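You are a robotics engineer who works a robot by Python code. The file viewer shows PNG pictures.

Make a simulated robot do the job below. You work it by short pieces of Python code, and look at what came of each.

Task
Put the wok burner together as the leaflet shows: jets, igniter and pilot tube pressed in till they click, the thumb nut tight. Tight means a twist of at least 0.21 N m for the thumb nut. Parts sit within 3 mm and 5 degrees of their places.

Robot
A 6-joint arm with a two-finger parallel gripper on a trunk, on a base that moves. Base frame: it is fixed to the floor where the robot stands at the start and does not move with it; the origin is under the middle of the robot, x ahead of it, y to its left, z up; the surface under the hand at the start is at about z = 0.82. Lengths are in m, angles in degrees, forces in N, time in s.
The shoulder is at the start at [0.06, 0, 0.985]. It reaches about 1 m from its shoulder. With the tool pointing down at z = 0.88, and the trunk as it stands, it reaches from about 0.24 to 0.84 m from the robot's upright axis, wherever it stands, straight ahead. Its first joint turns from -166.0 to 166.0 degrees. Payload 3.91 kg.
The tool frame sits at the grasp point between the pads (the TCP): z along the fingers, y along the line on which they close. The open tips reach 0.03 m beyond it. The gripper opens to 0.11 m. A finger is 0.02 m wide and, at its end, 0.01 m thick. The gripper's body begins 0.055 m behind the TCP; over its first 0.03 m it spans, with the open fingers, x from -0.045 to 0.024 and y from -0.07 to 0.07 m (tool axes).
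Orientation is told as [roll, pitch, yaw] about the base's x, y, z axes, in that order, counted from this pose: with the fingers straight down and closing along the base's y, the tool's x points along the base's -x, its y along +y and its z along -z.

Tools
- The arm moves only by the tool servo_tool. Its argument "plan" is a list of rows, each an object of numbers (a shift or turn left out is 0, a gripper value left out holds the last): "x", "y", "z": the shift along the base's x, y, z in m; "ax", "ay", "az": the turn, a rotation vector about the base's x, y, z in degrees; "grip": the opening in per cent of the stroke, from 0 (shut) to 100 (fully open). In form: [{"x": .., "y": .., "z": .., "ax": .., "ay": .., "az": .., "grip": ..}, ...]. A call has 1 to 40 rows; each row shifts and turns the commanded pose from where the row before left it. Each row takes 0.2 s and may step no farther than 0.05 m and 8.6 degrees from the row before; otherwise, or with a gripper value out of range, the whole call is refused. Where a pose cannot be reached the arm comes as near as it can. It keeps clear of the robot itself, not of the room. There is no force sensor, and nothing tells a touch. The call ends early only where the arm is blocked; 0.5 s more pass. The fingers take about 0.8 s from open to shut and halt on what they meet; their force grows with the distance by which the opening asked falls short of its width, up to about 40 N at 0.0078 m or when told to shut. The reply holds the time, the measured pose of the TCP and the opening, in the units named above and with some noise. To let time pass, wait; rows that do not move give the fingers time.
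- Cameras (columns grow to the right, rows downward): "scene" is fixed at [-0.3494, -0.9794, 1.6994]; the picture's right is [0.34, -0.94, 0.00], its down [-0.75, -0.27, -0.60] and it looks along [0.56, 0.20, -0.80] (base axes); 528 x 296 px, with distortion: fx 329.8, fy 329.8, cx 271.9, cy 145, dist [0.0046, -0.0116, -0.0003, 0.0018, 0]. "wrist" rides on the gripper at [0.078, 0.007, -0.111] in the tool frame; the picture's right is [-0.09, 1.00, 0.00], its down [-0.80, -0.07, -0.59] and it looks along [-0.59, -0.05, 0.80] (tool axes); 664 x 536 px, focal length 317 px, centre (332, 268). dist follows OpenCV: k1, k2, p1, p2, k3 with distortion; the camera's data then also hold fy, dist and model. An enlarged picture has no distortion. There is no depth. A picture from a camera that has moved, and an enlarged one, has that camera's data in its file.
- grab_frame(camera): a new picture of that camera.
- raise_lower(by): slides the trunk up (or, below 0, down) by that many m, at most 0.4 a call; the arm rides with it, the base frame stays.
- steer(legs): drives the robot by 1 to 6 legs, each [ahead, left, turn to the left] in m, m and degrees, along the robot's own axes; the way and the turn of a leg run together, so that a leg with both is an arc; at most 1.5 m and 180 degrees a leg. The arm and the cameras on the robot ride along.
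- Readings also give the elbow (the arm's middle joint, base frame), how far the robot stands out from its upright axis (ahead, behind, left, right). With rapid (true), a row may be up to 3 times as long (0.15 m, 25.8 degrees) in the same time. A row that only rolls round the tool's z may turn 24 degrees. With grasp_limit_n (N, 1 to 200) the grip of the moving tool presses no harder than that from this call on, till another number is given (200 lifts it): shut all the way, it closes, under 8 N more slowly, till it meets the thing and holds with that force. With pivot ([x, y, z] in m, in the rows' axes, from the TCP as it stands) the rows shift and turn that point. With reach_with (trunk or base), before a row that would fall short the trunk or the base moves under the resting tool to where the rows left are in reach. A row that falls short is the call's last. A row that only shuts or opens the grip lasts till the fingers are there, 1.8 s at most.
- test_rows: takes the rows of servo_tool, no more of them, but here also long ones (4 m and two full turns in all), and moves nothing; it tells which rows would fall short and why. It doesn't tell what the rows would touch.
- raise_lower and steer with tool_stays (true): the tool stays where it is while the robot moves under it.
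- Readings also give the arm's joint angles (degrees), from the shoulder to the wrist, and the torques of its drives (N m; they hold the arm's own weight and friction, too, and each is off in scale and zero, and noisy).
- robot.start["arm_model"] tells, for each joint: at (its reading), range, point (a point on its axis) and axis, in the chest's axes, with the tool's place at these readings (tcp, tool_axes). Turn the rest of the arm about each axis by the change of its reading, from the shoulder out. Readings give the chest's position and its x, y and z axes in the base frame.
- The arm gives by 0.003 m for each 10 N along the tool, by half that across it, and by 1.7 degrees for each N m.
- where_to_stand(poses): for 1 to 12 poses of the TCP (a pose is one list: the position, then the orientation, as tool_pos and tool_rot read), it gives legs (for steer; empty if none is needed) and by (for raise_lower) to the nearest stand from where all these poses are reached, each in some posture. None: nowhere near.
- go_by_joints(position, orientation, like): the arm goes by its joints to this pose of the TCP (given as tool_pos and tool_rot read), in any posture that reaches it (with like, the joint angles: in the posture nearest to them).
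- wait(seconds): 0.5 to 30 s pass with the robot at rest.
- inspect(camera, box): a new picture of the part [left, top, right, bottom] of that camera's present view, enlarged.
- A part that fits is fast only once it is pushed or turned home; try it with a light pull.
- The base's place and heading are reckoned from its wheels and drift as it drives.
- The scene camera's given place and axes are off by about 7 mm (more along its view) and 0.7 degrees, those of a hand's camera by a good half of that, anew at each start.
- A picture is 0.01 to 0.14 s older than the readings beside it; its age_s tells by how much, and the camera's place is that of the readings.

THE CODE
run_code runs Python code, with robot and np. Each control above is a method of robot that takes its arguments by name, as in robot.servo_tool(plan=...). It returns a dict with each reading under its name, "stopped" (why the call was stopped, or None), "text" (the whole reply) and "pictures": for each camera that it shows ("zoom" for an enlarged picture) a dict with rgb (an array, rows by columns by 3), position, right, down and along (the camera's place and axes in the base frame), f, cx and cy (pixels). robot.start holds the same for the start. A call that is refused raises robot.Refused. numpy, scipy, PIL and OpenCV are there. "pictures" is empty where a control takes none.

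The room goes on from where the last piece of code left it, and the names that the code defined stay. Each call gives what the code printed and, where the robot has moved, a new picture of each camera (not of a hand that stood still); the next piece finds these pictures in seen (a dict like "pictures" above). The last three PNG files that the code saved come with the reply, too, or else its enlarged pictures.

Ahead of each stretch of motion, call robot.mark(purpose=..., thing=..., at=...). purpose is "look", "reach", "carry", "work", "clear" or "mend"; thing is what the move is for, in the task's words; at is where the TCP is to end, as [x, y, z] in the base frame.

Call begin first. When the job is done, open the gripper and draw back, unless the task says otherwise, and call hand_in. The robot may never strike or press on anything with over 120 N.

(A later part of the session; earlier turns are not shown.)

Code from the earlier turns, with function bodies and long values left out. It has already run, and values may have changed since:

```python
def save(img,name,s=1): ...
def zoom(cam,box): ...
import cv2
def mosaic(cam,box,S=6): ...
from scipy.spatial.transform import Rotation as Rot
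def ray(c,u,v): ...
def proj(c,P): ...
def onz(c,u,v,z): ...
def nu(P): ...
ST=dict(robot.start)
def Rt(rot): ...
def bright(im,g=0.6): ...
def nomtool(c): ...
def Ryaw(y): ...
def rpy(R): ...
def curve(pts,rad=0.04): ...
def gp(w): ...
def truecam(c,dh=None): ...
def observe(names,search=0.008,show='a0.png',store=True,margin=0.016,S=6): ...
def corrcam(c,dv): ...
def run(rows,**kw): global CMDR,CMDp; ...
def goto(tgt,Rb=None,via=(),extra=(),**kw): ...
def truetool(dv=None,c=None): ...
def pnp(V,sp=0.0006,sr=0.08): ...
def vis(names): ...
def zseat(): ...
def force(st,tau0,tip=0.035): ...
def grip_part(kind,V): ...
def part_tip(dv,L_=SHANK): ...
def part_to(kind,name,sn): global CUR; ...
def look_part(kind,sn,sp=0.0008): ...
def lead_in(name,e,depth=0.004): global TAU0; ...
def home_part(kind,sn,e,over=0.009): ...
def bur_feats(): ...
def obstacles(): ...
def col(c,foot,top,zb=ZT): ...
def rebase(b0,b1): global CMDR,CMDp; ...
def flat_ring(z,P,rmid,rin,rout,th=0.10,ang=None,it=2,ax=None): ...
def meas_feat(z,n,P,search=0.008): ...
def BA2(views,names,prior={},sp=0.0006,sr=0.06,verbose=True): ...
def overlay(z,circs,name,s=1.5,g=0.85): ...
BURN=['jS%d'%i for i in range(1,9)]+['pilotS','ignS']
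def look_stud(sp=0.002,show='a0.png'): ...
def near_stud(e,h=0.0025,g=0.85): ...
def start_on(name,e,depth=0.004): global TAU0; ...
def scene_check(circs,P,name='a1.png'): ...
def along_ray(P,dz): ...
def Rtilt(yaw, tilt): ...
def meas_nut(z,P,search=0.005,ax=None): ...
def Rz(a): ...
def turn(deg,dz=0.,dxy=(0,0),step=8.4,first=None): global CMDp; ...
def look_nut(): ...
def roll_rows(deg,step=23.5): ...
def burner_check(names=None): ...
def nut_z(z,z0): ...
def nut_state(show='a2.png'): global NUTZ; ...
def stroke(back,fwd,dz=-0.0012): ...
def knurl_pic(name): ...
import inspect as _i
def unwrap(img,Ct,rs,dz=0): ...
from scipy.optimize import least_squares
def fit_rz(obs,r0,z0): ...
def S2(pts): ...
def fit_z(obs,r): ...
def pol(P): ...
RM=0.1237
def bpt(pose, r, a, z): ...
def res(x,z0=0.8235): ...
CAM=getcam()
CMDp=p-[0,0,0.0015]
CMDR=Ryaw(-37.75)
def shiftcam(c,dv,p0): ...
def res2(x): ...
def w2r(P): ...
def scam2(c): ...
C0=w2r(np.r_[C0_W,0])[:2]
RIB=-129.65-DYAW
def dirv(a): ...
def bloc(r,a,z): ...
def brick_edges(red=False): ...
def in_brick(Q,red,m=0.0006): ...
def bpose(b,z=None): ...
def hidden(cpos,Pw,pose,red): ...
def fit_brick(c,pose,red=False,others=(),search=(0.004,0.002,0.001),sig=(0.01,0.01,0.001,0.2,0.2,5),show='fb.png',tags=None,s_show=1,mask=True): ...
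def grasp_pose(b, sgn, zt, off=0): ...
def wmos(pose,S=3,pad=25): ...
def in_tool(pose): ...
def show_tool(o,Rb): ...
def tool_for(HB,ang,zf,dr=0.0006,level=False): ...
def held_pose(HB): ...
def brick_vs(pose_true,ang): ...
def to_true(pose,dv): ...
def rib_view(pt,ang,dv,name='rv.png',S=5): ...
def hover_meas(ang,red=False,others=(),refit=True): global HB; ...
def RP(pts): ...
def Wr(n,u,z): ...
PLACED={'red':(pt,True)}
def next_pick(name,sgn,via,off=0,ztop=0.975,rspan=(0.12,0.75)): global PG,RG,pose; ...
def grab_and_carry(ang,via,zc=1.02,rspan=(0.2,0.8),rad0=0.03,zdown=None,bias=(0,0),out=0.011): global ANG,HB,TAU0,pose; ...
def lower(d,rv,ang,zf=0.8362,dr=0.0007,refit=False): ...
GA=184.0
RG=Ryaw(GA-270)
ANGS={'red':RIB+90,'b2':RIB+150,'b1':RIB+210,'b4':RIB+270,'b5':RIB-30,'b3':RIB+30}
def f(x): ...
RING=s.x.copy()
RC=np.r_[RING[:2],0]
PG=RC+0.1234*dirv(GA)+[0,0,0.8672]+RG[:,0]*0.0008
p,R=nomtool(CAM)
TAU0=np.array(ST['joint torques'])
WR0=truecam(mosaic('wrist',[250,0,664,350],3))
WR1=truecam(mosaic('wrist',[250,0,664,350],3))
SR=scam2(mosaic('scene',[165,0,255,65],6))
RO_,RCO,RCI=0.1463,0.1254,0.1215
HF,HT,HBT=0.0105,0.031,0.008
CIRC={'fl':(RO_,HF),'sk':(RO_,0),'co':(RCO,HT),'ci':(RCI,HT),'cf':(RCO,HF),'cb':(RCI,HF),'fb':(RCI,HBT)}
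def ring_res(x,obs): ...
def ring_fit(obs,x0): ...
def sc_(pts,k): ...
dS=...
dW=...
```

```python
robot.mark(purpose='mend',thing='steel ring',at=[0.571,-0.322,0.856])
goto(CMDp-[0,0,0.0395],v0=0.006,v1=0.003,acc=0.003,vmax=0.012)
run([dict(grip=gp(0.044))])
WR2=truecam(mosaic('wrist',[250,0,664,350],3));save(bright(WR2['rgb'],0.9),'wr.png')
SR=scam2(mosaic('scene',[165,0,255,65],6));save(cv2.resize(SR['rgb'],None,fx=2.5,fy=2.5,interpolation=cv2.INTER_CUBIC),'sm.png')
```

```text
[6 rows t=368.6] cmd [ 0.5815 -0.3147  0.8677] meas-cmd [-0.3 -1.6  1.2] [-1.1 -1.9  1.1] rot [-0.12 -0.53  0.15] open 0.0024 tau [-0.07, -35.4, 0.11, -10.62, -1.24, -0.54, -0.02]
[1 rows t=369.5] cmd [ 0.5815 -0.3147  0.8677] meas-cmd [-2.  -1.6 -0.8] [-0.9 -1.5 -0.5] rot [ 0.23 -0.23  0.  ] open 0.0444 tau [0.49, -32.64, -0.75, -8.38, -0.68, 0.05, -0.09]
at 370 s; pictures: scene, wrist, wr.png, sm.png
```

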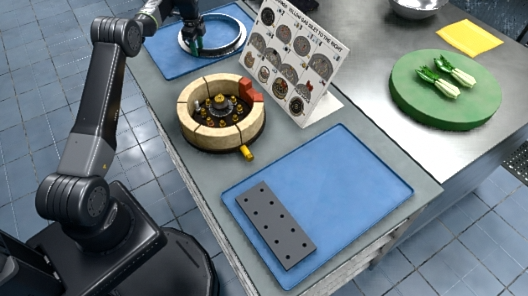

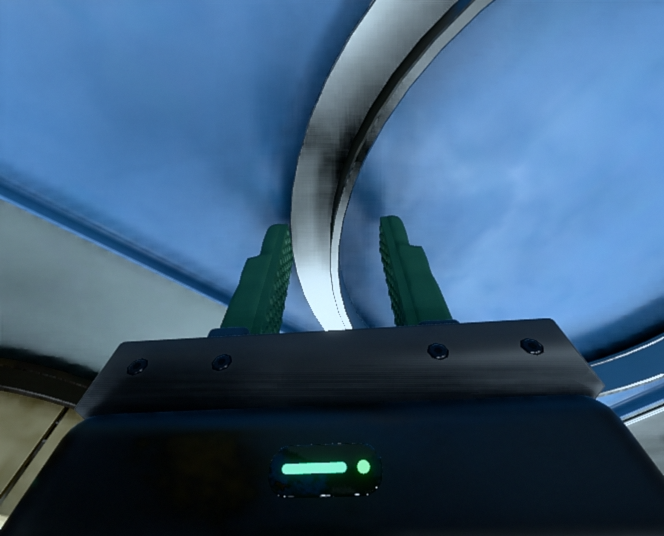

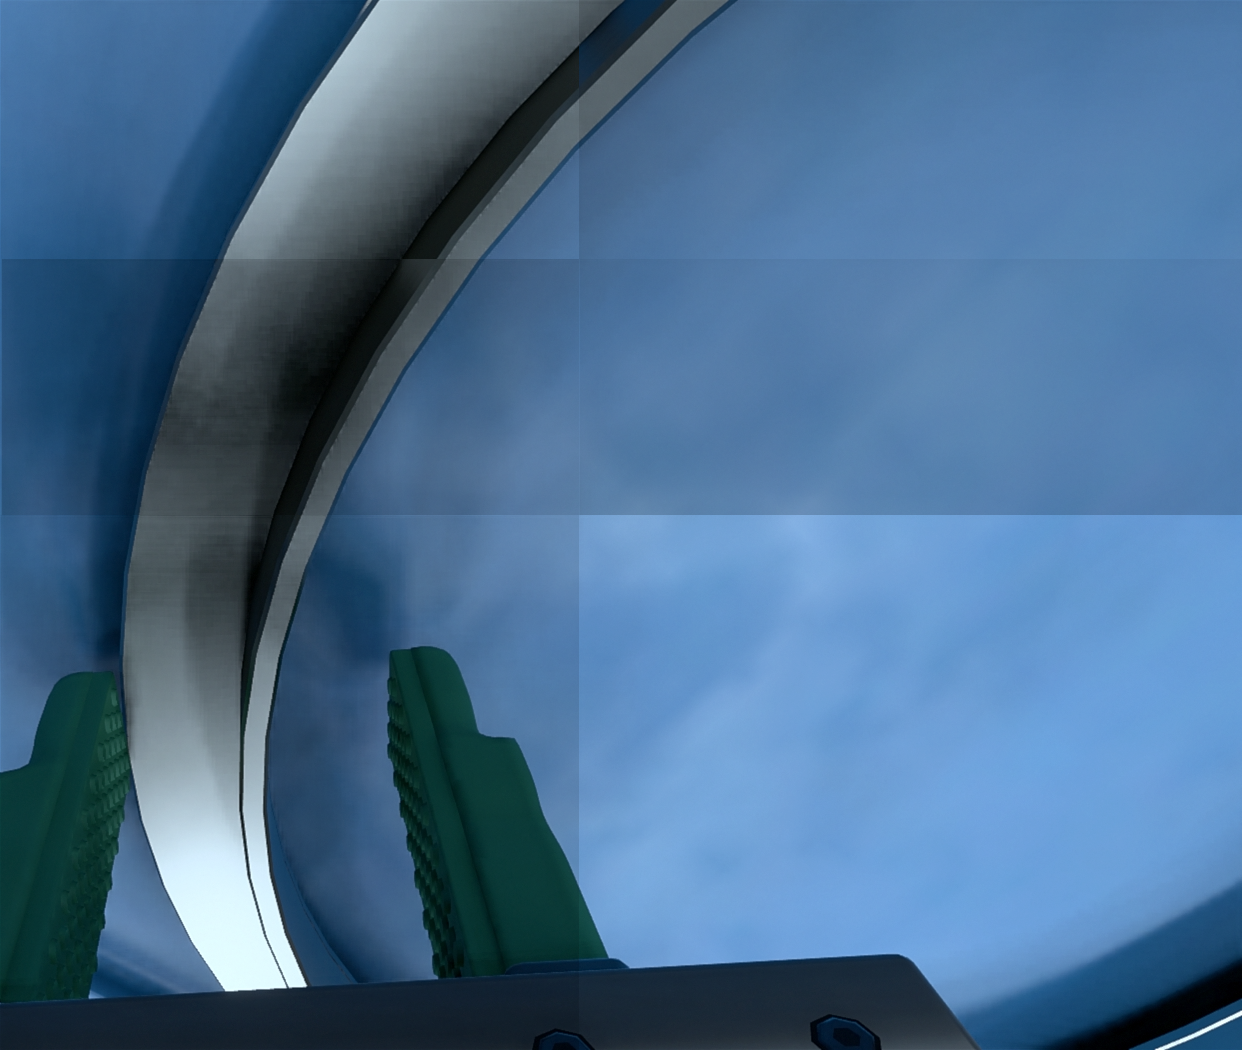

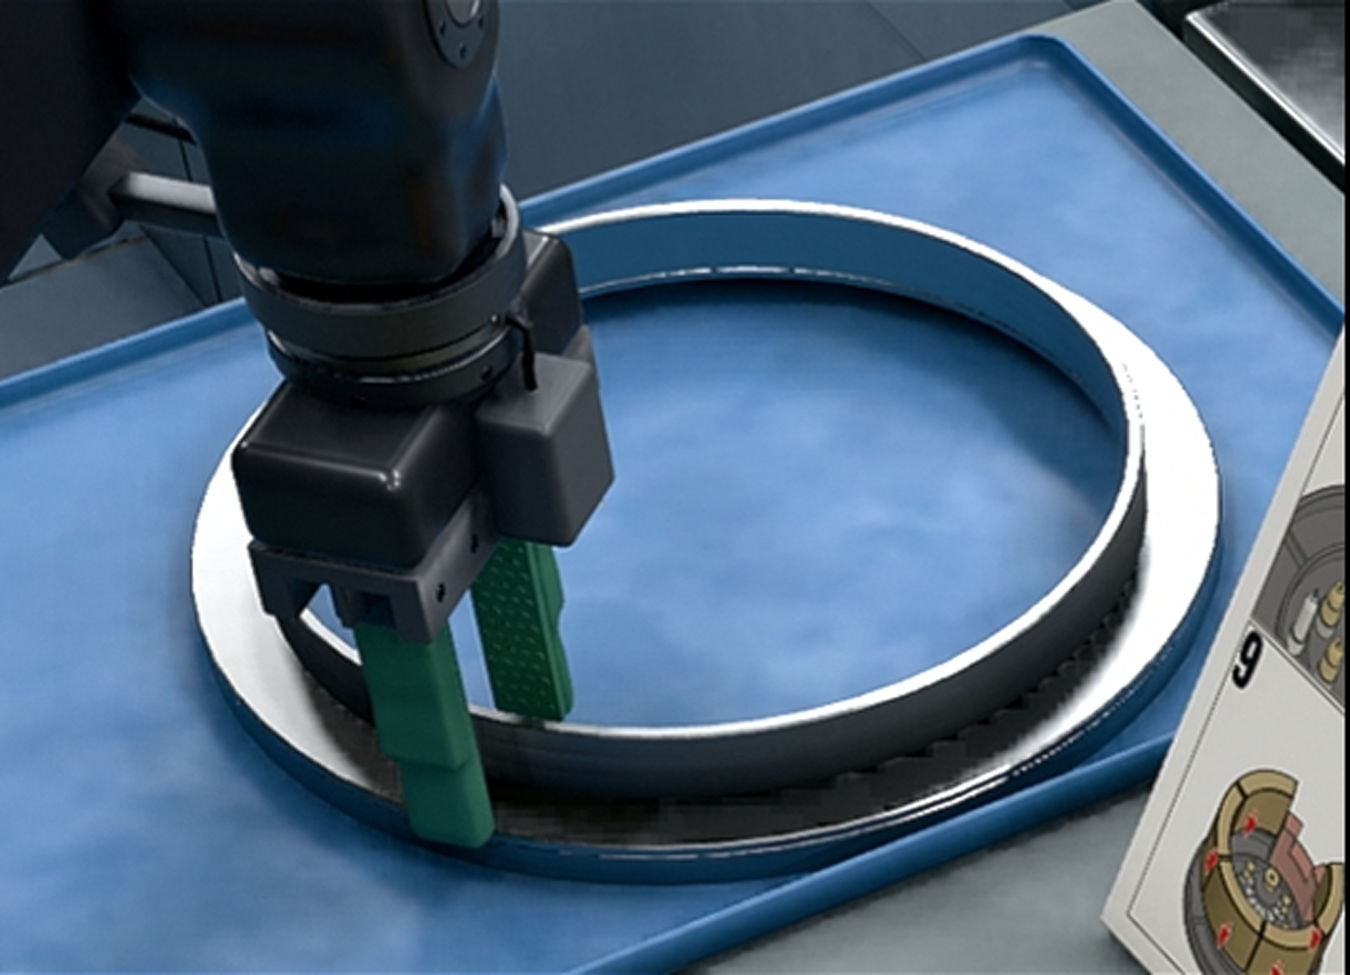

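```python
dW={'ci':[(737,0),(690,40),(578,148),(488,252),(408,368),(350,470),(308,570),(281,660),(270,740),(268,810)],'cb':[(1190,1025),(1240,998)],
'fl':[(366,0),(300,108),(229,238),(179,360),(145,475),(125,575),(121,660),(128,750),(142,825),(165,890),(200,955)]}
x,nz=ring_fit([(WR2,dW,1)],[0.70,-0.32,0.824,0,0.0])
dS={'fl':sc_([(191,565),(1220,490),(680,848),(1000,779),(1160,375)],2.5),'sk':sc_([(680,882),(400,835),(260,738)],2.5),
'co':sc_([(740,199),(950,229),(1145,440),(650,740),(900,698)],2.5),'ci':sc_([(740,210),(950,241),(1128,440),(650,728),(900,686)],2.5),'cb':sc_([(740,269)],2.5)}
xs,_=ring_fit([(SR,dS,1)],[0.70,-0.32,0.824,0,0.0])
p,R=nomtool(CAM);print('centre in tool',(R.T@(x[:3]-p)*1000).round(1))
for u,v in dW['fl'][1:]:
    Q=onz(WR2,u,v,x[2]+HF)-x[:3];print(round(np.degrees(np.arctan2(Q[1],Q[0]))%360,1),end=' ')
```

```text
ring centre [ 0.7026 -0.3218  0.8215] tilt 0.71 low side toward 27.1 lowest z 0.8197 rms 0.00019
ring centre [ 0.7101 -0.3155  0.821 ] tilt 0.79 low side toward -88.2 lowest z 0.819 rms 0.00071
centre in tool [-14.3 122.2  45.9]
142.6 149.1 155.6 162.3 168.8 174.8 182.0 188.7 195.3 202.9
at 370 s; pictures: none, as the robot has not moved
```

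```python
sh=R@np.array([-0.0135,-0.0117,0]);sh[2]=0
TAU0=np.array(ST['joint torques']);z0=p[2]
run([dict(x=sh[0]*a,y=sh[1]*a,z=b) for a,b in[(0.3,0),(0.4,-0.001),(0.25,-0.003),(0.05,-0.004),(0,-0.003),(0,-0.002)]])
print(force(ST,TAU0,0.03).round(1),'sank',(nomtool(CAM)[0][2]-z0)*1000)
SR=scam2(mosaic('scene',[165,0,255,65],6));save(cv2.resize(SR['rgb'],None,fx=2.5,fy=2.5,interpolation=cv2.INTER_CUBIC),'sm.png')
save(bright(zoom('wrist',[265,170,398,277])['rgb'],0.8),'a1.png')
```

```text
[6 rows t=371.2] cmd [ 0.5708 -0.3289  0.8547] meas-cmd [-0.8 -1.6  0.5] [-0.  -0.7  0.4] rot [ 0.3  -0.31  0.06] open 0.0444 tau [0.01, -31.88, -0.82, -8.67, -0.71, 0.05, -0.07]
[-0.1 -0.2  0.2] sank -11.692542393032635
at 371 s; pictures: scene, wrist, sm.png, a1.png
```

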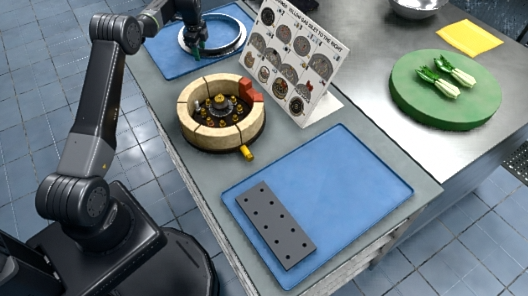

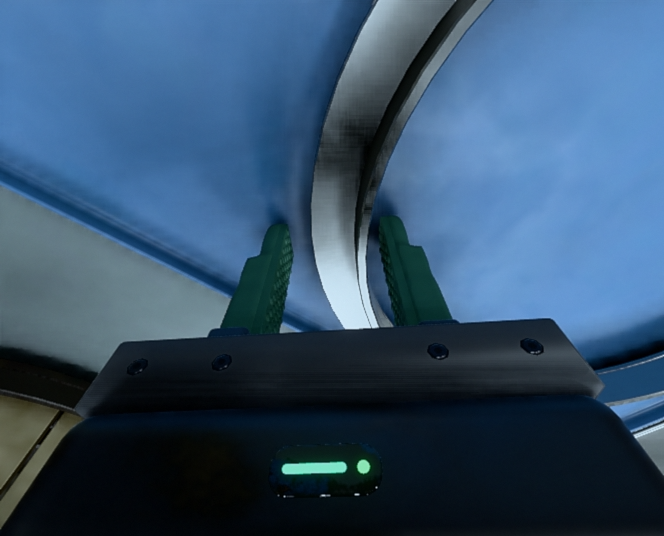

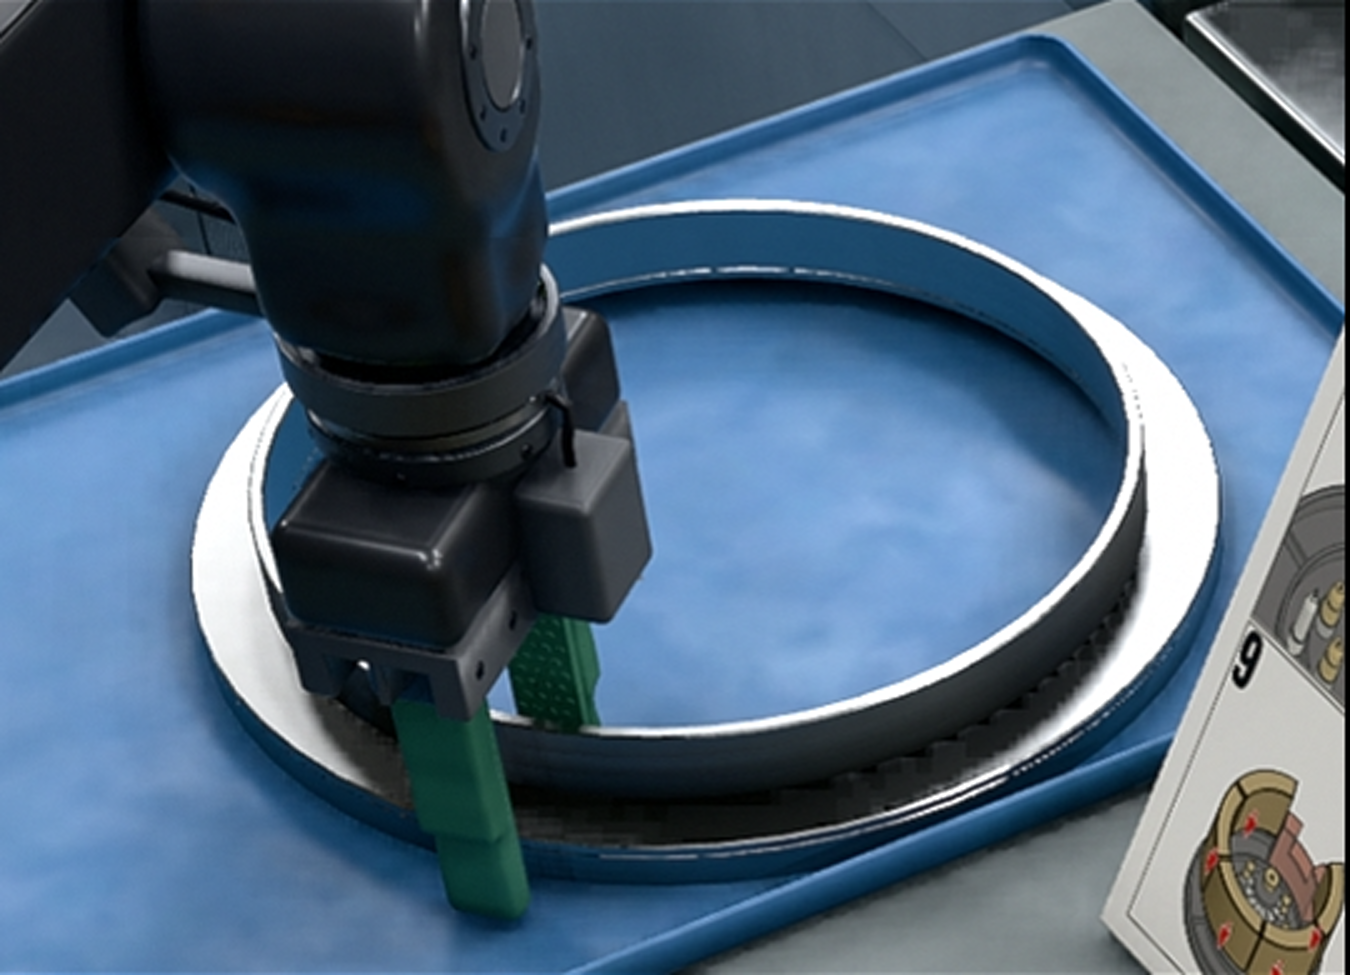

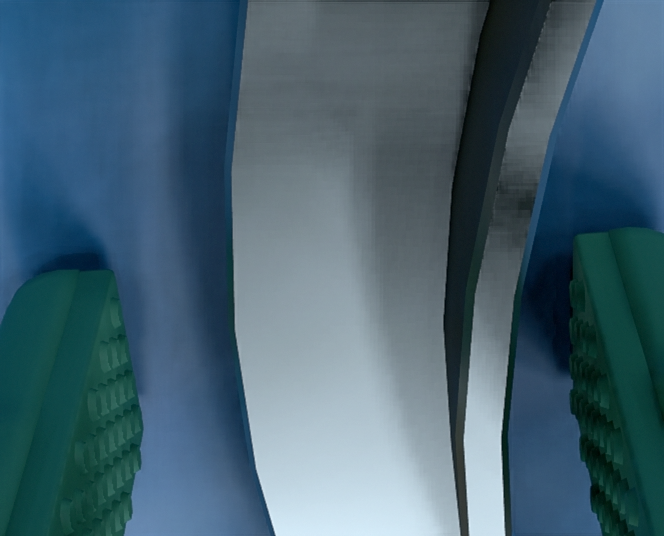

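```python
run([dict(z=-0.001),dict(grip=0)])
TAU0=np.array(ST['joint torques']);A0=zoom('wrist',[265,170,398,277])['rgb']
WR3=truecam(mosaic('wrist',[250,0,664,350],3));P3,R3=nomtool(CAM)
robot.mark(purpose='carry',thing='steel ring',at=[float(v) for v in np.r_[C0,0.94]+0.134*dirv(RIB+90)])
goto(CMDp+[0,0,0.035],v0=0.004,v1=0.005,acc=0.003,vmax=0.012)
print(force(ST,TAU0,0.03).round(1),np.array(ST['joint torques'])-TAU0)
WR4=truecam(mosaic('wrist',[250,0,664,350],3));save(bright(WR4['rgb'],0.9),'wr.png')
SR=scam2(mosaic('scene',[165,0,255,65],6));save(cv2.resize(SR['rgb'],None,fx=2.5,fy=2.5,interpolation=cv2.INTER_CUBIC),'sm.png')
save(np.hstack([A0,zoom('wrist',[265,170,398,277])['rgb']]),'a1.png')
```

```text
[2 rows t=372.3] cmd [ 0.5708 -0.3289  0.8537] meas-cmd [-1.1 -1.1  1.3] [ 0.5 -0.6  1.5] rot [0.11 0.41 0.08] open 0.0248 tau [-0.14, -30.64, -0.41, -8.14, -0.66, 0.02, -0.02]
[6 rows t=374.6] cmd [ 0.5708 -0.3289  0.8887] meas-cmd [-1.5 -1.6 -0.6] [-0.6 -1.1 -0.7] rot [0.45 0.14 0.09] open 0.0252 tau [-0.13, -37.89, -0.25, -12.4, -1.28, -0.82, -0.07]
[-3.5 -0.4 -9. ] [ 0.01 -7.25  0.16 -4.26 -0.62 -0.84 -0.05]
at 375 s; pictures: scene, wrist, wr.png, sm.png, a1.png
```

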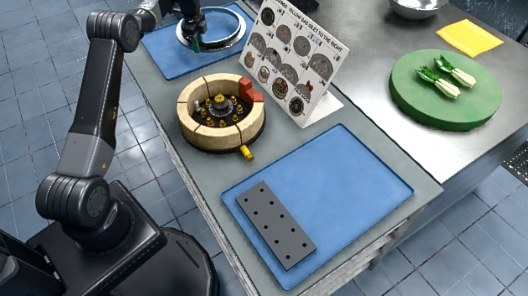

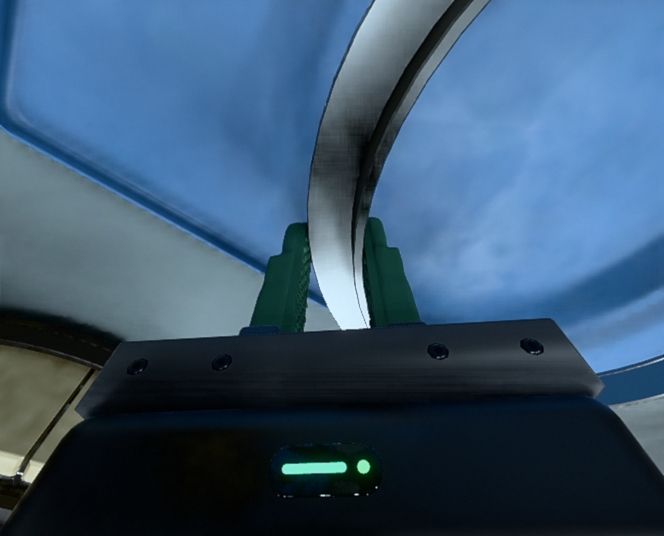

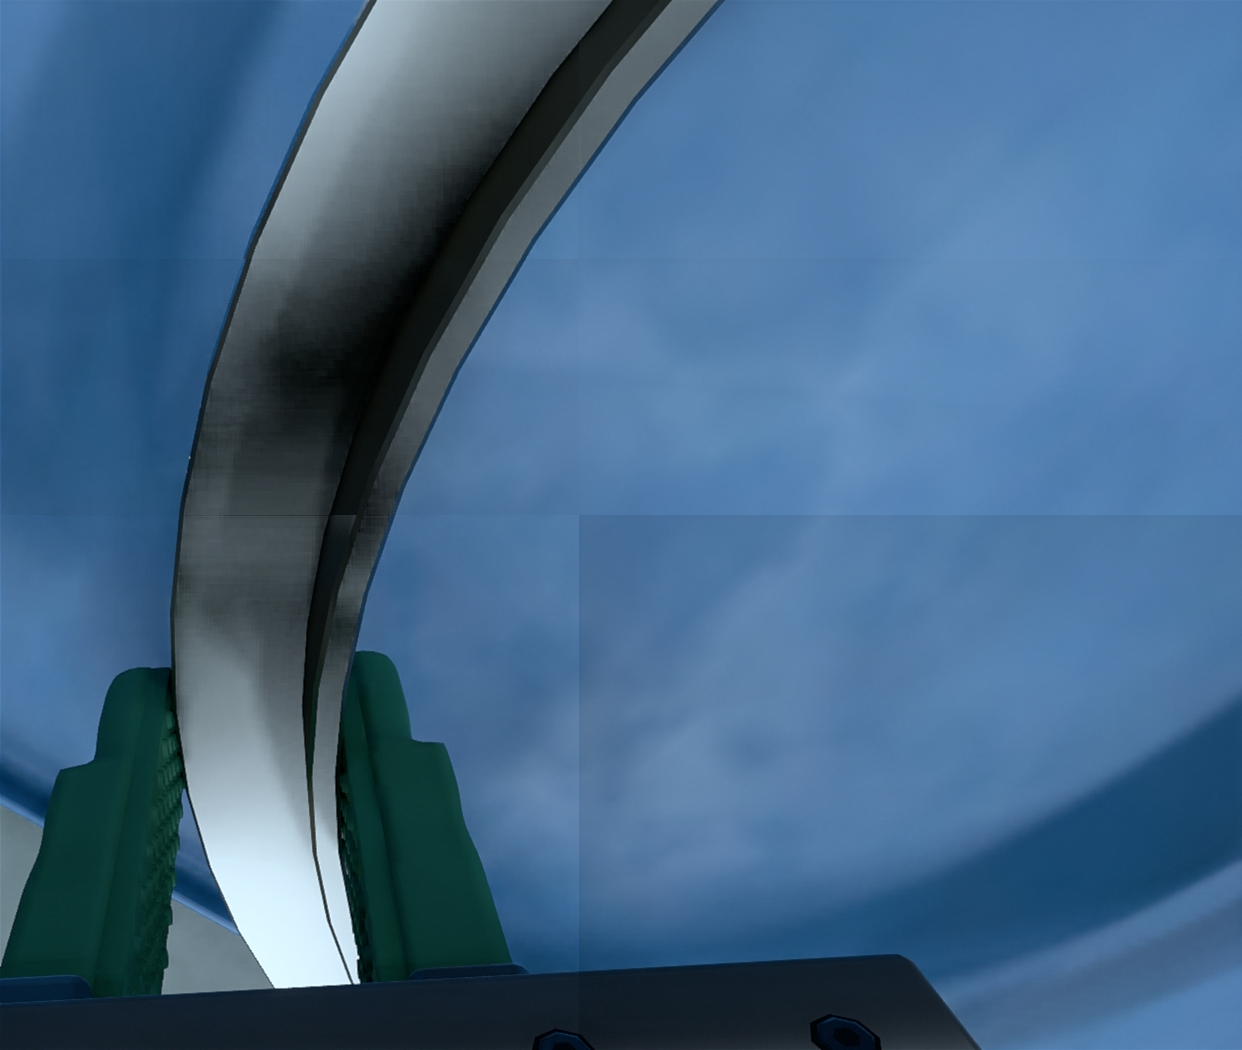

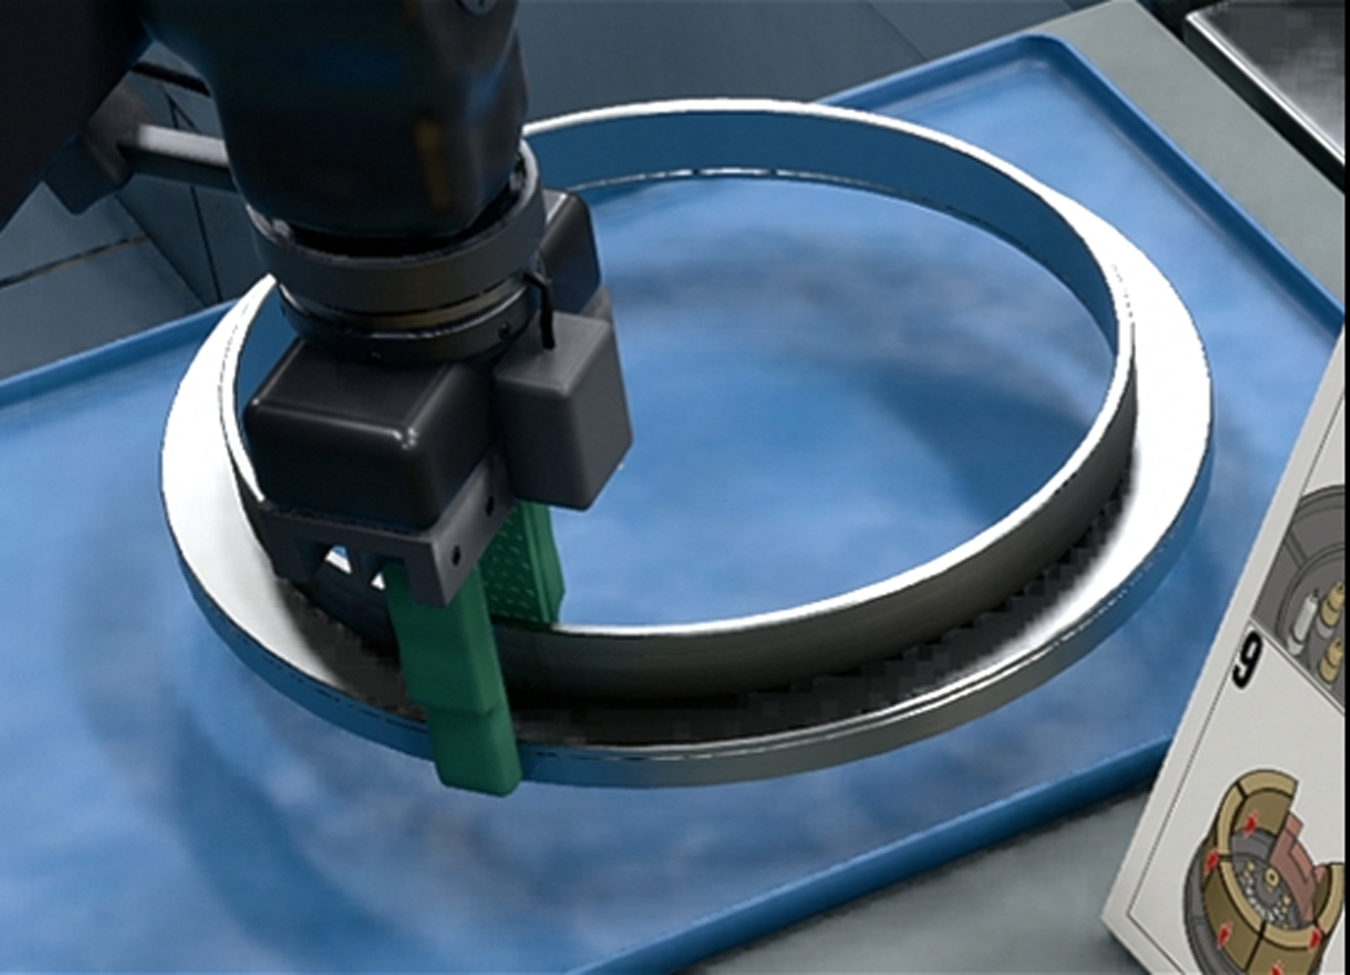

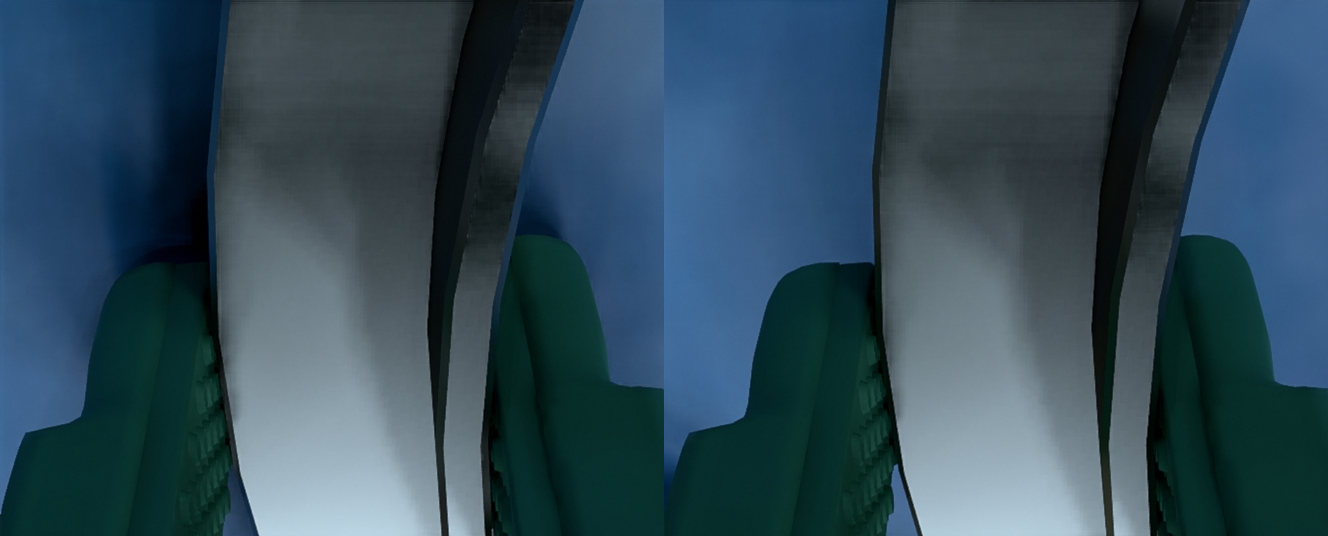

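```python
dW={'ci':[(724,0),(636,102),(535,240),(460,372),(405,487),(367,598),(345,695),(338,780)],
'fl':[(364,0),(316,93),(247,250),(207,380),(182,500),(171,612),(174,700),(186,790),(208,865),(240,935)]}
z=truecam(zoom('wrist',[553,320,664,409]));save(bright(z['rgb'],0.7),'a1.png')
x,nz=ring_fit([(WR4,dW,1)],[0.70,-0.32,0.858,0,0.0]);p,R=nomtool(CAM);print('centre in tool',(R.T@(x[:3]-p)*1000).round(1))
HR=np.array([-0.0008,0.1339,0.0318])
def ring_rows(pts,rad,yaw0,yaw1,rspan,n):
    out,s=curve(pts,rad);t=np.arange(1,n+1)/n
    vel=np.minimum(1,np.minimum((np.arange(n)+1.2)/6,(n-np.arange(n)-0.3)/7));f=np.cumsum(vel)/vel.sum()
    Cc=np.stack([np.interp(f*s[-1],s,out[:,j]) for j in range(3)],1)
    g=np.clip((t-rspan[0])/(rspan[1]-rspan[0]),0,1);w=np.minimum(1,np.minimum(g,1-g)*5+1e-9)*((g>0)&(g<1));g=np.cumsum(w)/w.sum()
    yaw=yaw0+(yaw1-yaw0)*g;P=np.array([c_-Ryaw(y_)@HR for c_,y_ in zip(Cc,yaw)])
    dP=np.diff(np.vstack([CMDp,P]),axis=0);dy=np.diff(np.r_[yaw0,yaw])
    return [dict(x=float(a[0]),y=float(a[1]),z=float(a[2]),az=float(b)) for a,b in zip(dP,dy)],Cc,P
Cs=CMDp+CMDR@HR;y0=rpy(CMDR)[2];y1=RIB+180
Ce=np.r_[C0,0]-[0.0005,0.0003,0]
rows,Cc,P=ring_rows([Cs,np.r_[Cs[:2],0.958],Wr(0.625,0.0,0.958),Ce+[0,0,0.958],Ce+[0,0,0.9265]],[0.06,0.12,0.025],y0,y1,(0.14,0.87),36)
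print(max(np.linalg.norm([r_['x'],r_['y'],r_['z']]) for r_ in rows),max(r_['az'] for r_ in rows));print(robot.test_rows(plan=rows)['text'])
for c_,p_ in zip(Cc[::3],P[::3]): print(nu(c_).round(3),nu(p_).round(3))
```

```text
ring centre [ 0.7031 -0.3203  0.8624] tilt 1.52 low side toward -169.5 lowest z 0.8586 rms 9e-05
centre in tool [  0.4 134.2  25.4]
0.020434331912733715 2.452148671546194
every row is in reach
[0.755 0.17  0.861] [0.654 0.083 0.893]
[0.755 0.17  0.892] [0.654 0.083 0.924]
[0.745 0.158 0.943] [0.646 0.069 0.975]
[0.71  0.116 0.958] [0.62  0.017 0.99 ]
[0.674 0.071 0.958] [ 0.597 -0.039  0.99 ]
[0.644 0.022 0.958] [ 0.582 -0.097  0.99 ]
[ 0.621 -0.031  0.958] [ 0.574 -0.157  0.99 ]
[ 0.605 -0.087  0.958] [ 0.575 -0.218  0.99 ]
[ 0.594 -0.144  0.958] [ 0.581 -0.278  0.99 ]
[ 0.583 -0.201  0.958] [ 0.584 -0.335  0.99 ]
[ 0.573 -0.254  0.957] [ 0.579 -0.388  0.989]
[ 0.57  -0.269  0.933] [ 0.576 -0.403  0.965]
at 375 s; pictures: scene, wrist, a1.png
```

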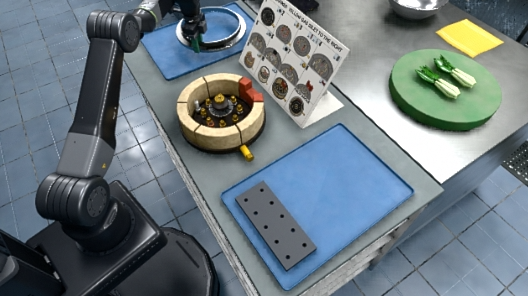

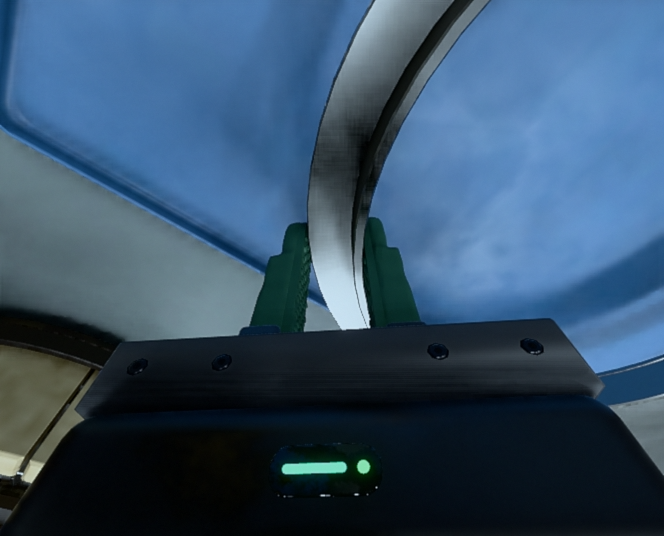

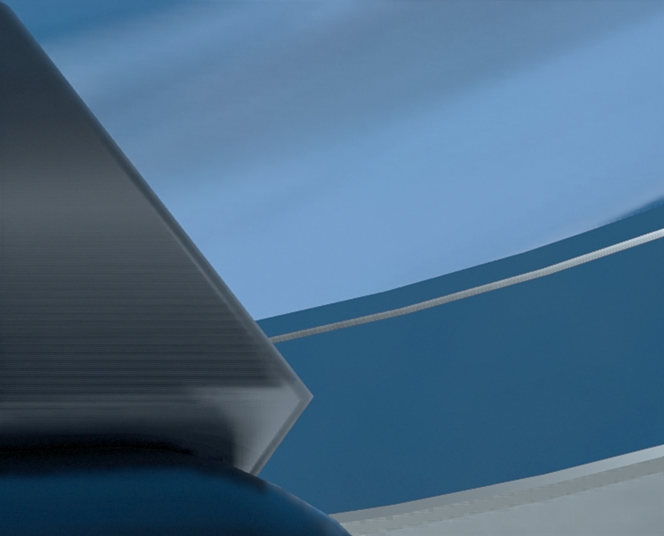

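```python
print(y0,y1,RIB,rpy(CMDR),sum(r_['az'] for r_ in rows),nu(P[-1]),nu(Cc[-1]),HR)
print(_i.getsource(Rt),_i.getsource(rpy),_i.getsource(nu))
print([round(r_['az'],2) for r_ in rows])
```

```text
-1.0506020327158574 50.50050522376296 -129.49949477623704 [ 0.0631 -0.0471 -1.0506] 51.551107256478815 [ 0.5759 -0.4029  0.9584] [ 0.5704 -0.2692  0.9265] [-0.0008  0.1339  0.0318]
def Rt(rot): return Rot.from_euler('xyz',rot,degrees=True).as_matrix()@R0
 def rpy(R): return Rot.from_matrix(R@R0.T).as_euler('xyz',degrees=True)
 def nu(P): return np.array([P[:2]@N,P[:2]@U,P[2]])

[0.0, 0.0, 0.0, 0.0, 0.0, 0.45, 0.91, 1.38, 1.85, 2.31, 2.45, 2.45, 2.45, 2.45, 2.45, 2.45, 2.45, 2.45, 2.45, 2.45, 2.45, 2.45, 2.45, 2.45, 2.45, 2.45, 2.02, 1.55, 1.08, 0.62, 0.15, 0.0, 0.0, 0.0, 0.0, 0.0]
at 375 s; pictures: none, as the robot has not moved
```

```python
R0=np.diag([-1.,1,-1]);print(rpy(CMDR),rpy(nomtool(CAM)[1]),ST['tool_rot'])
y0=rpy(CMDR)[2];HR=np.array([-0.0003,0.1340,0.0315]);Cs=CMDp+CMDR@HR
rows,Cc,P=ring_rows([Cs,np.r_[Cs[:2],0.958],Wr(0.625,0.0,0.958),Ce+[0,0,0.958],Ce+[0,0,0.9265]],[0.06,0.12,0.025],y0,y1,(0.14,0.87),34)
print(max(np.linalg.norm([r_['x'],r_['y'],r_['z']]) for r_ in rows),max(r_['az'] for r_ in rows),sum(r_['az'] for r_ in rows));print(robot.test_rows(plan=rows)['text'])
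for c_,p_ in zip(Cc[::3],P[::3]): print(nu(c_).round(3),nu(p_).round(3))
print(P[-1],np.degrees(np.arctan2(*(P[-1][:2]-C0)[::-1])),RIB+90)
```

```text
[  0.   0. -86.] [ -0.1126   0.4606 -85.906 ] [-0.1, 0.5, -85.9]
0.02419223429879944 6.874883396808968 136.50050522376299
every row is in reach
[0.755 0.171 0.861] [0.654 0.083 0.893]
[0.755 0.171 0.894] [0.654 0.083 0.926]
[0.742 0.155 0.948] [0.649 0.058 0.979]
[0.703 0.109 0.958] [ 0.643 -0.011  0.989]
[0.665 0.059 0.958] [ 0.652 -0.074  0.989]
[0.635 0.005 0.958] [ 0.669 -0.125  0.99 ]
[ 0.613 -0.053  0.958] [ 0.691 -0.162  0.989]
[ 0.599 -0.114  0.958] [ 0.71  -0.189  0.989]
[ 0.588 -0.175  0.958] [ 0.718 -0.207  0.989]
[ 0.577 -0.235  0.958] [ 0.71  -0.243  0.989]
[ 0.571 -0.268  0.942] [ 0.704 -0.274  0.973]
[ 0.57  -0.269  0.927] [ 0.704 -0.275  0.958]
[ 0.3951 -0.6446  0.958 ] -39.86325941412651 -39.49949477623704
at 375 s; pictures: scene, wrist
```

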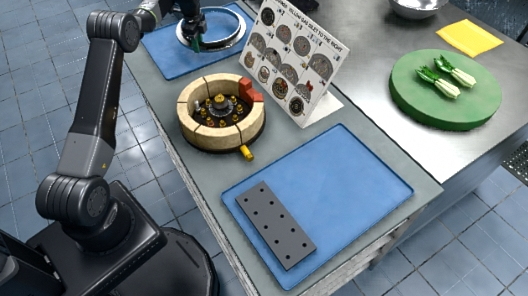

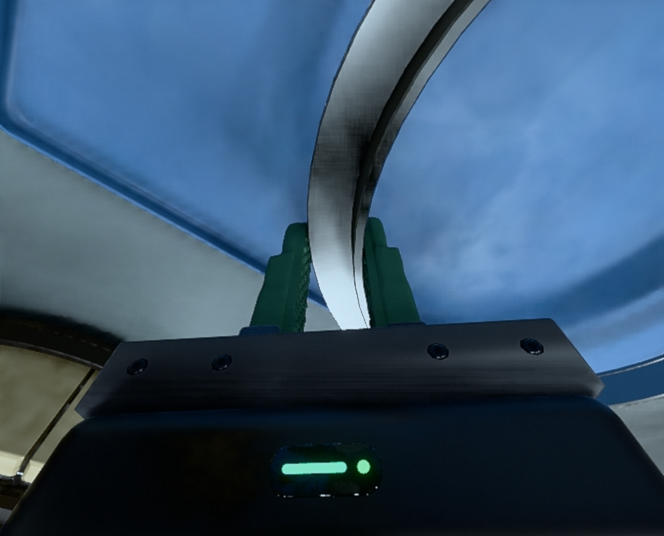

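```python
run(rows);TAU0=np.array(ST['joint torques'])
V=observe(vis(BURN),search=0.004,show=None);pnp(V,sp=0.003,sr=0.3)
WR5=corrcam(mosaic('wrist',[230,0,664,420],3),V['dv']);save(bright(WR5['rgb'],0.8),'wr.png')
SR=scam2(mosaic('scene',[170,60,275,165],6));save(cv2.resize(SR['rgb'],None,fx=2,fy=2,interpolation=cv2.INTER_CUBIC),'sm.png')
```

```text
[34 rows t=381.8] cmd [ 0.3951 -0.6446  0.958 ] meas-cmd [ 2.4 -1.8  0.8] [ 2.6 -2.5  1.9] rot [0.28 0.48 0.08] open 0.0253 tau [0.16, -29.2, -0.66, -9.53, -0.79, 0.84, -0.07]
jS3 False [ 5.57 -0.02  0.  ] [2.34] | jS4 True [-0.27 -1.09  0.  ] [2.09] | jS5 True [-0.37 -1.11  0.  ] [2.08] | jS6 True [-0.42 -1.07  0.  ] [2.07] | jS7 True [-0.36 -1.01  0.  ] [2.08] | jS8 True [-0.21 -0.99  0.  ] [2.09] | ignS True [-0.29 -0.82  0.  ] [3.99] | 
  pnp n 6 [0.36 0.99 0.73] [-0.16 -0.06  0.04] rms mm 0.031
at 382 s; pictures: scene, wrist, wr.png, sm.png
```

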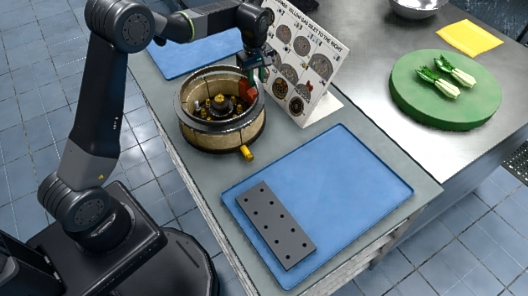

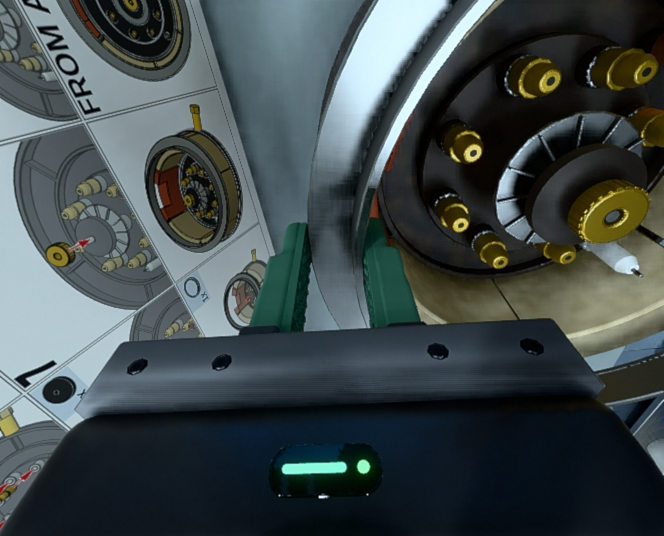

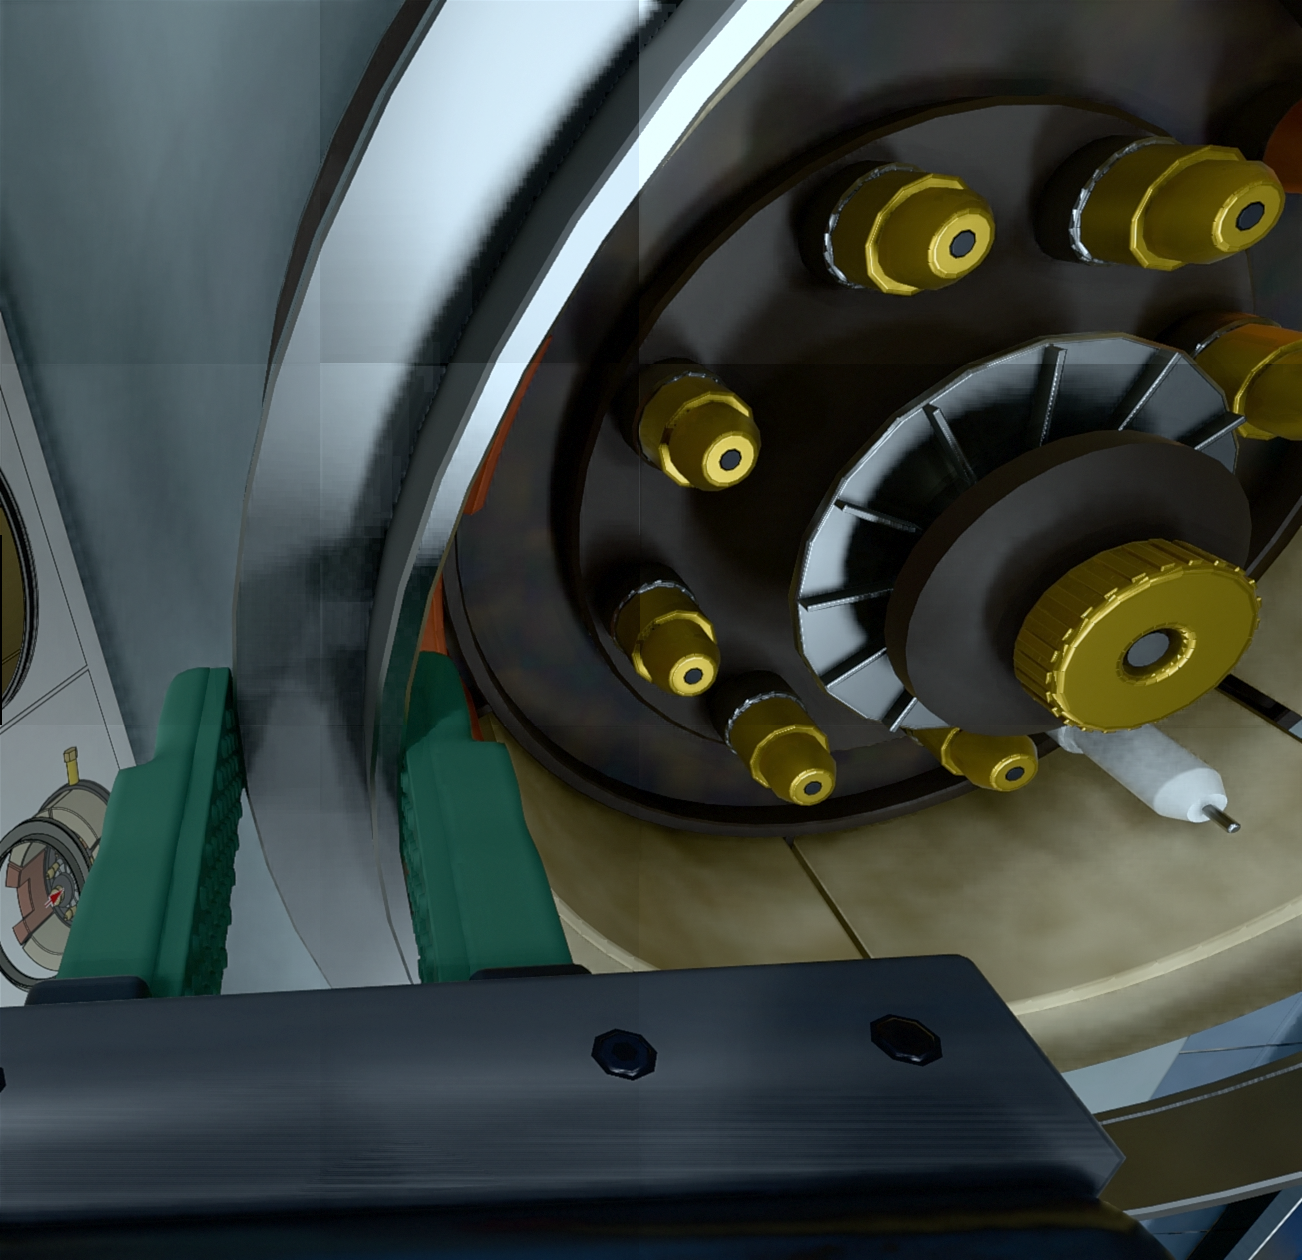

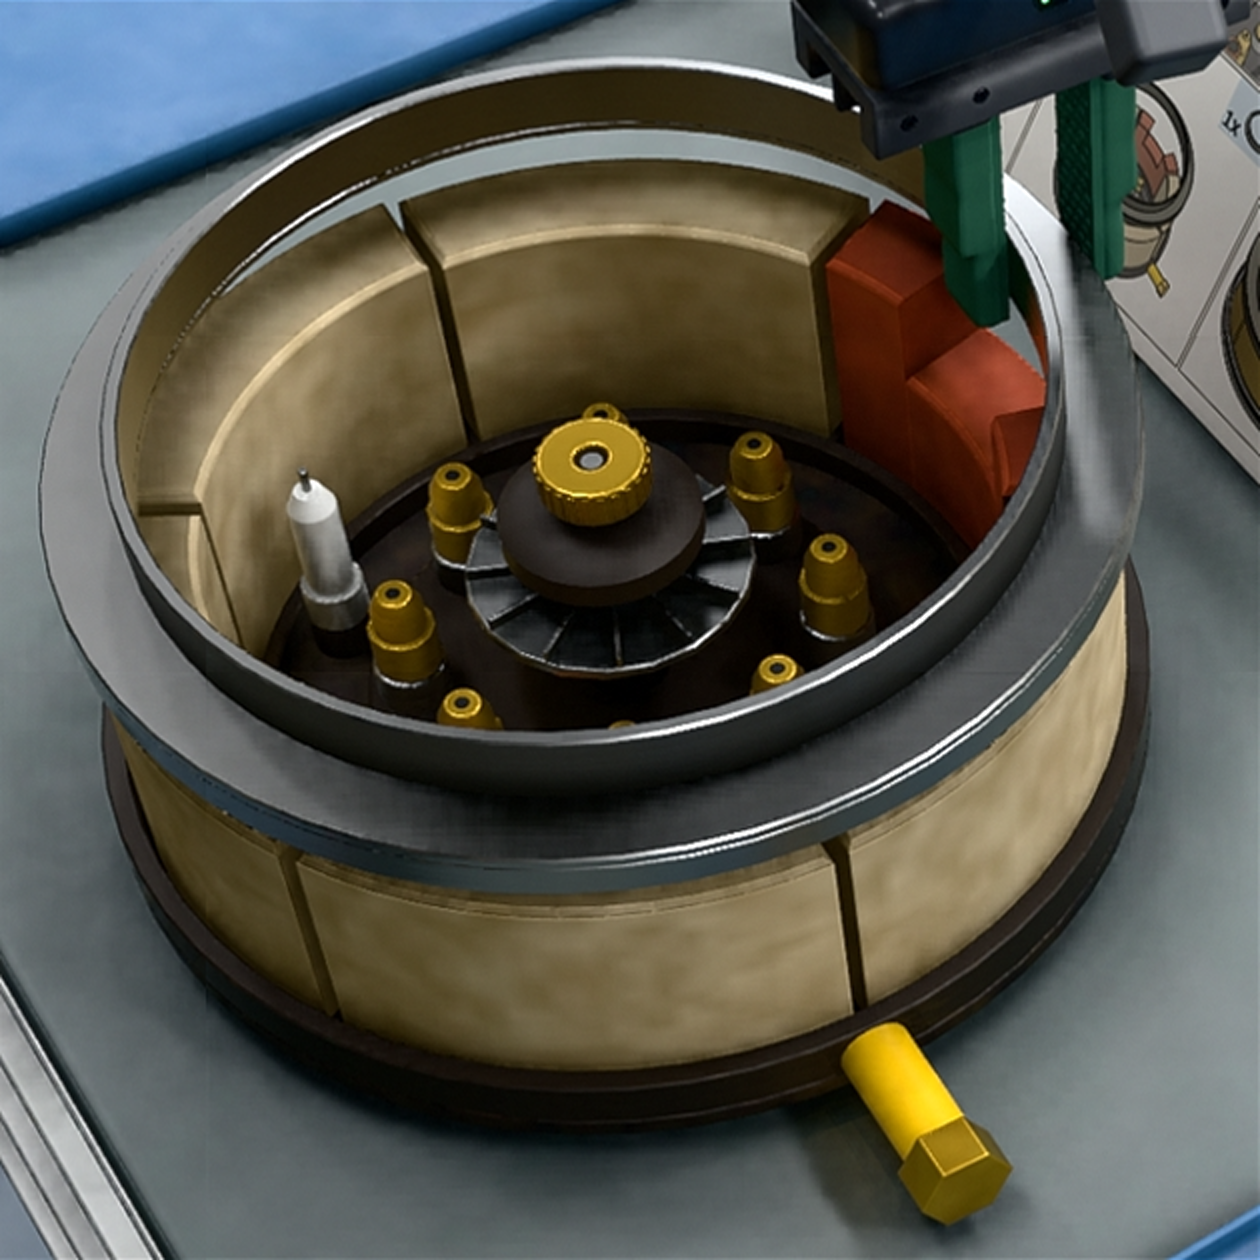

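```python
dW={'ci':[(793,0),(705,104),(603,240),(523,372),(465,500),(428,598),(405,700),(1130,1212),(1220,1192),(1300,1170)],
'fl':[(432,0),(378,93),(308,250),(267,385),(243,510),(231,620),(234,700),(246,790),(268,865),(300,938)],
'fb':[(1100,1115),(1200,1088),(1300,1050)],'cb':[(1110,1122),(1200,1097),(1300,1060)]}
dS={'fl':[(40,480),(1143,440),(560,862),(300,822),(850,812),(100,305)],'sk':[(560,893),(300,850),(850,840),(1000,750),(150,757)],
'co':[(620,59),(400,92),(250,172),(101,420),(1066,380),(560,746),(300,693),(850,677)],'ci':[(620,71),(400,103),(116,420),(1048,380),(560,732),(300,680),(850,662)],'fb':[(620,128),(400,179)]}
dS={k:sc_(v,2) for k,v in dS.items()}
for ob in([(WR5,dW,1)],[(SR,dS,1)],[(WR5,dW,1),(SR,dS,0.7)]):
    x,nz=ring_fit(ob,[*C0,0.927,0,0]);print('   off',((x[:2]-C0)*1000).round(2))
p,R=truetool(V['dv']);print('from hand',((p+R@HR-np.r_[C0,0])*1000).round(2),'centre in tool',(R.T@(x[:3]-p)*1000).round(1))
def ring_overlay(c,x,name,s=2,extra=()):
    nz=Rot.from_rotvec([x[3],x[4],0]);im=cv2.resize(bright(c['rgb'],0.8),None,fx=s,fy=s,interpolation=cv2.INTER_CUBIC)
    for k in('fl','sk','co','ci'):
        r_,h=CIRC[k]
        for a in range(0,360,3):
            u,v=proj(c,x[:3]+nz.apply(r_*dirv(a)+[0,0,h]))*s;cv2.circle(im,(int(u),int(v)),1,(255,0,255),-1)
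    save(im,name)
ring_overlay(SR,x,'sm.png')
print([(k,np.round(((v[0][0][:2]-C0)@dirv(ANGS[k])[:2]-RM)*1000,2)) for k,v in PLACED.items()])
```

```text
ring centre [ 0.2954 -0.5594  0.9273] tilt 0.5 low side toward 179.2 lowest z 0.9261 rms 0.00033
   off [ 3.02 -0.64]
ring centre [ 0.2961 -0.5589  0.9269] tilt 1.53 low side toward -80.2 lowest z 0.923 rms 0.00079
   off [ 3.74 -0.1 ]
ring centre [ 0.2959 -0.559   0.927 ] tilt 0.3 low side toward -132.7 lowest z 0.9263 rms 0.00065
   off [ 3.56 -0.22]
from hand [  1.82  -1.25 928.97] centre in tool [ -2.2 133.3  33.4]
[('red', np.float64(1.57)), ('b2', np.float64(-0.75)), ('b1', np.float64(1.08)), ('b4', np.float64(0.14)), ('b3', np.float64(1.46)), ('b5', np.float64(0.31))]
at 382 s; pictures: sm.png
```

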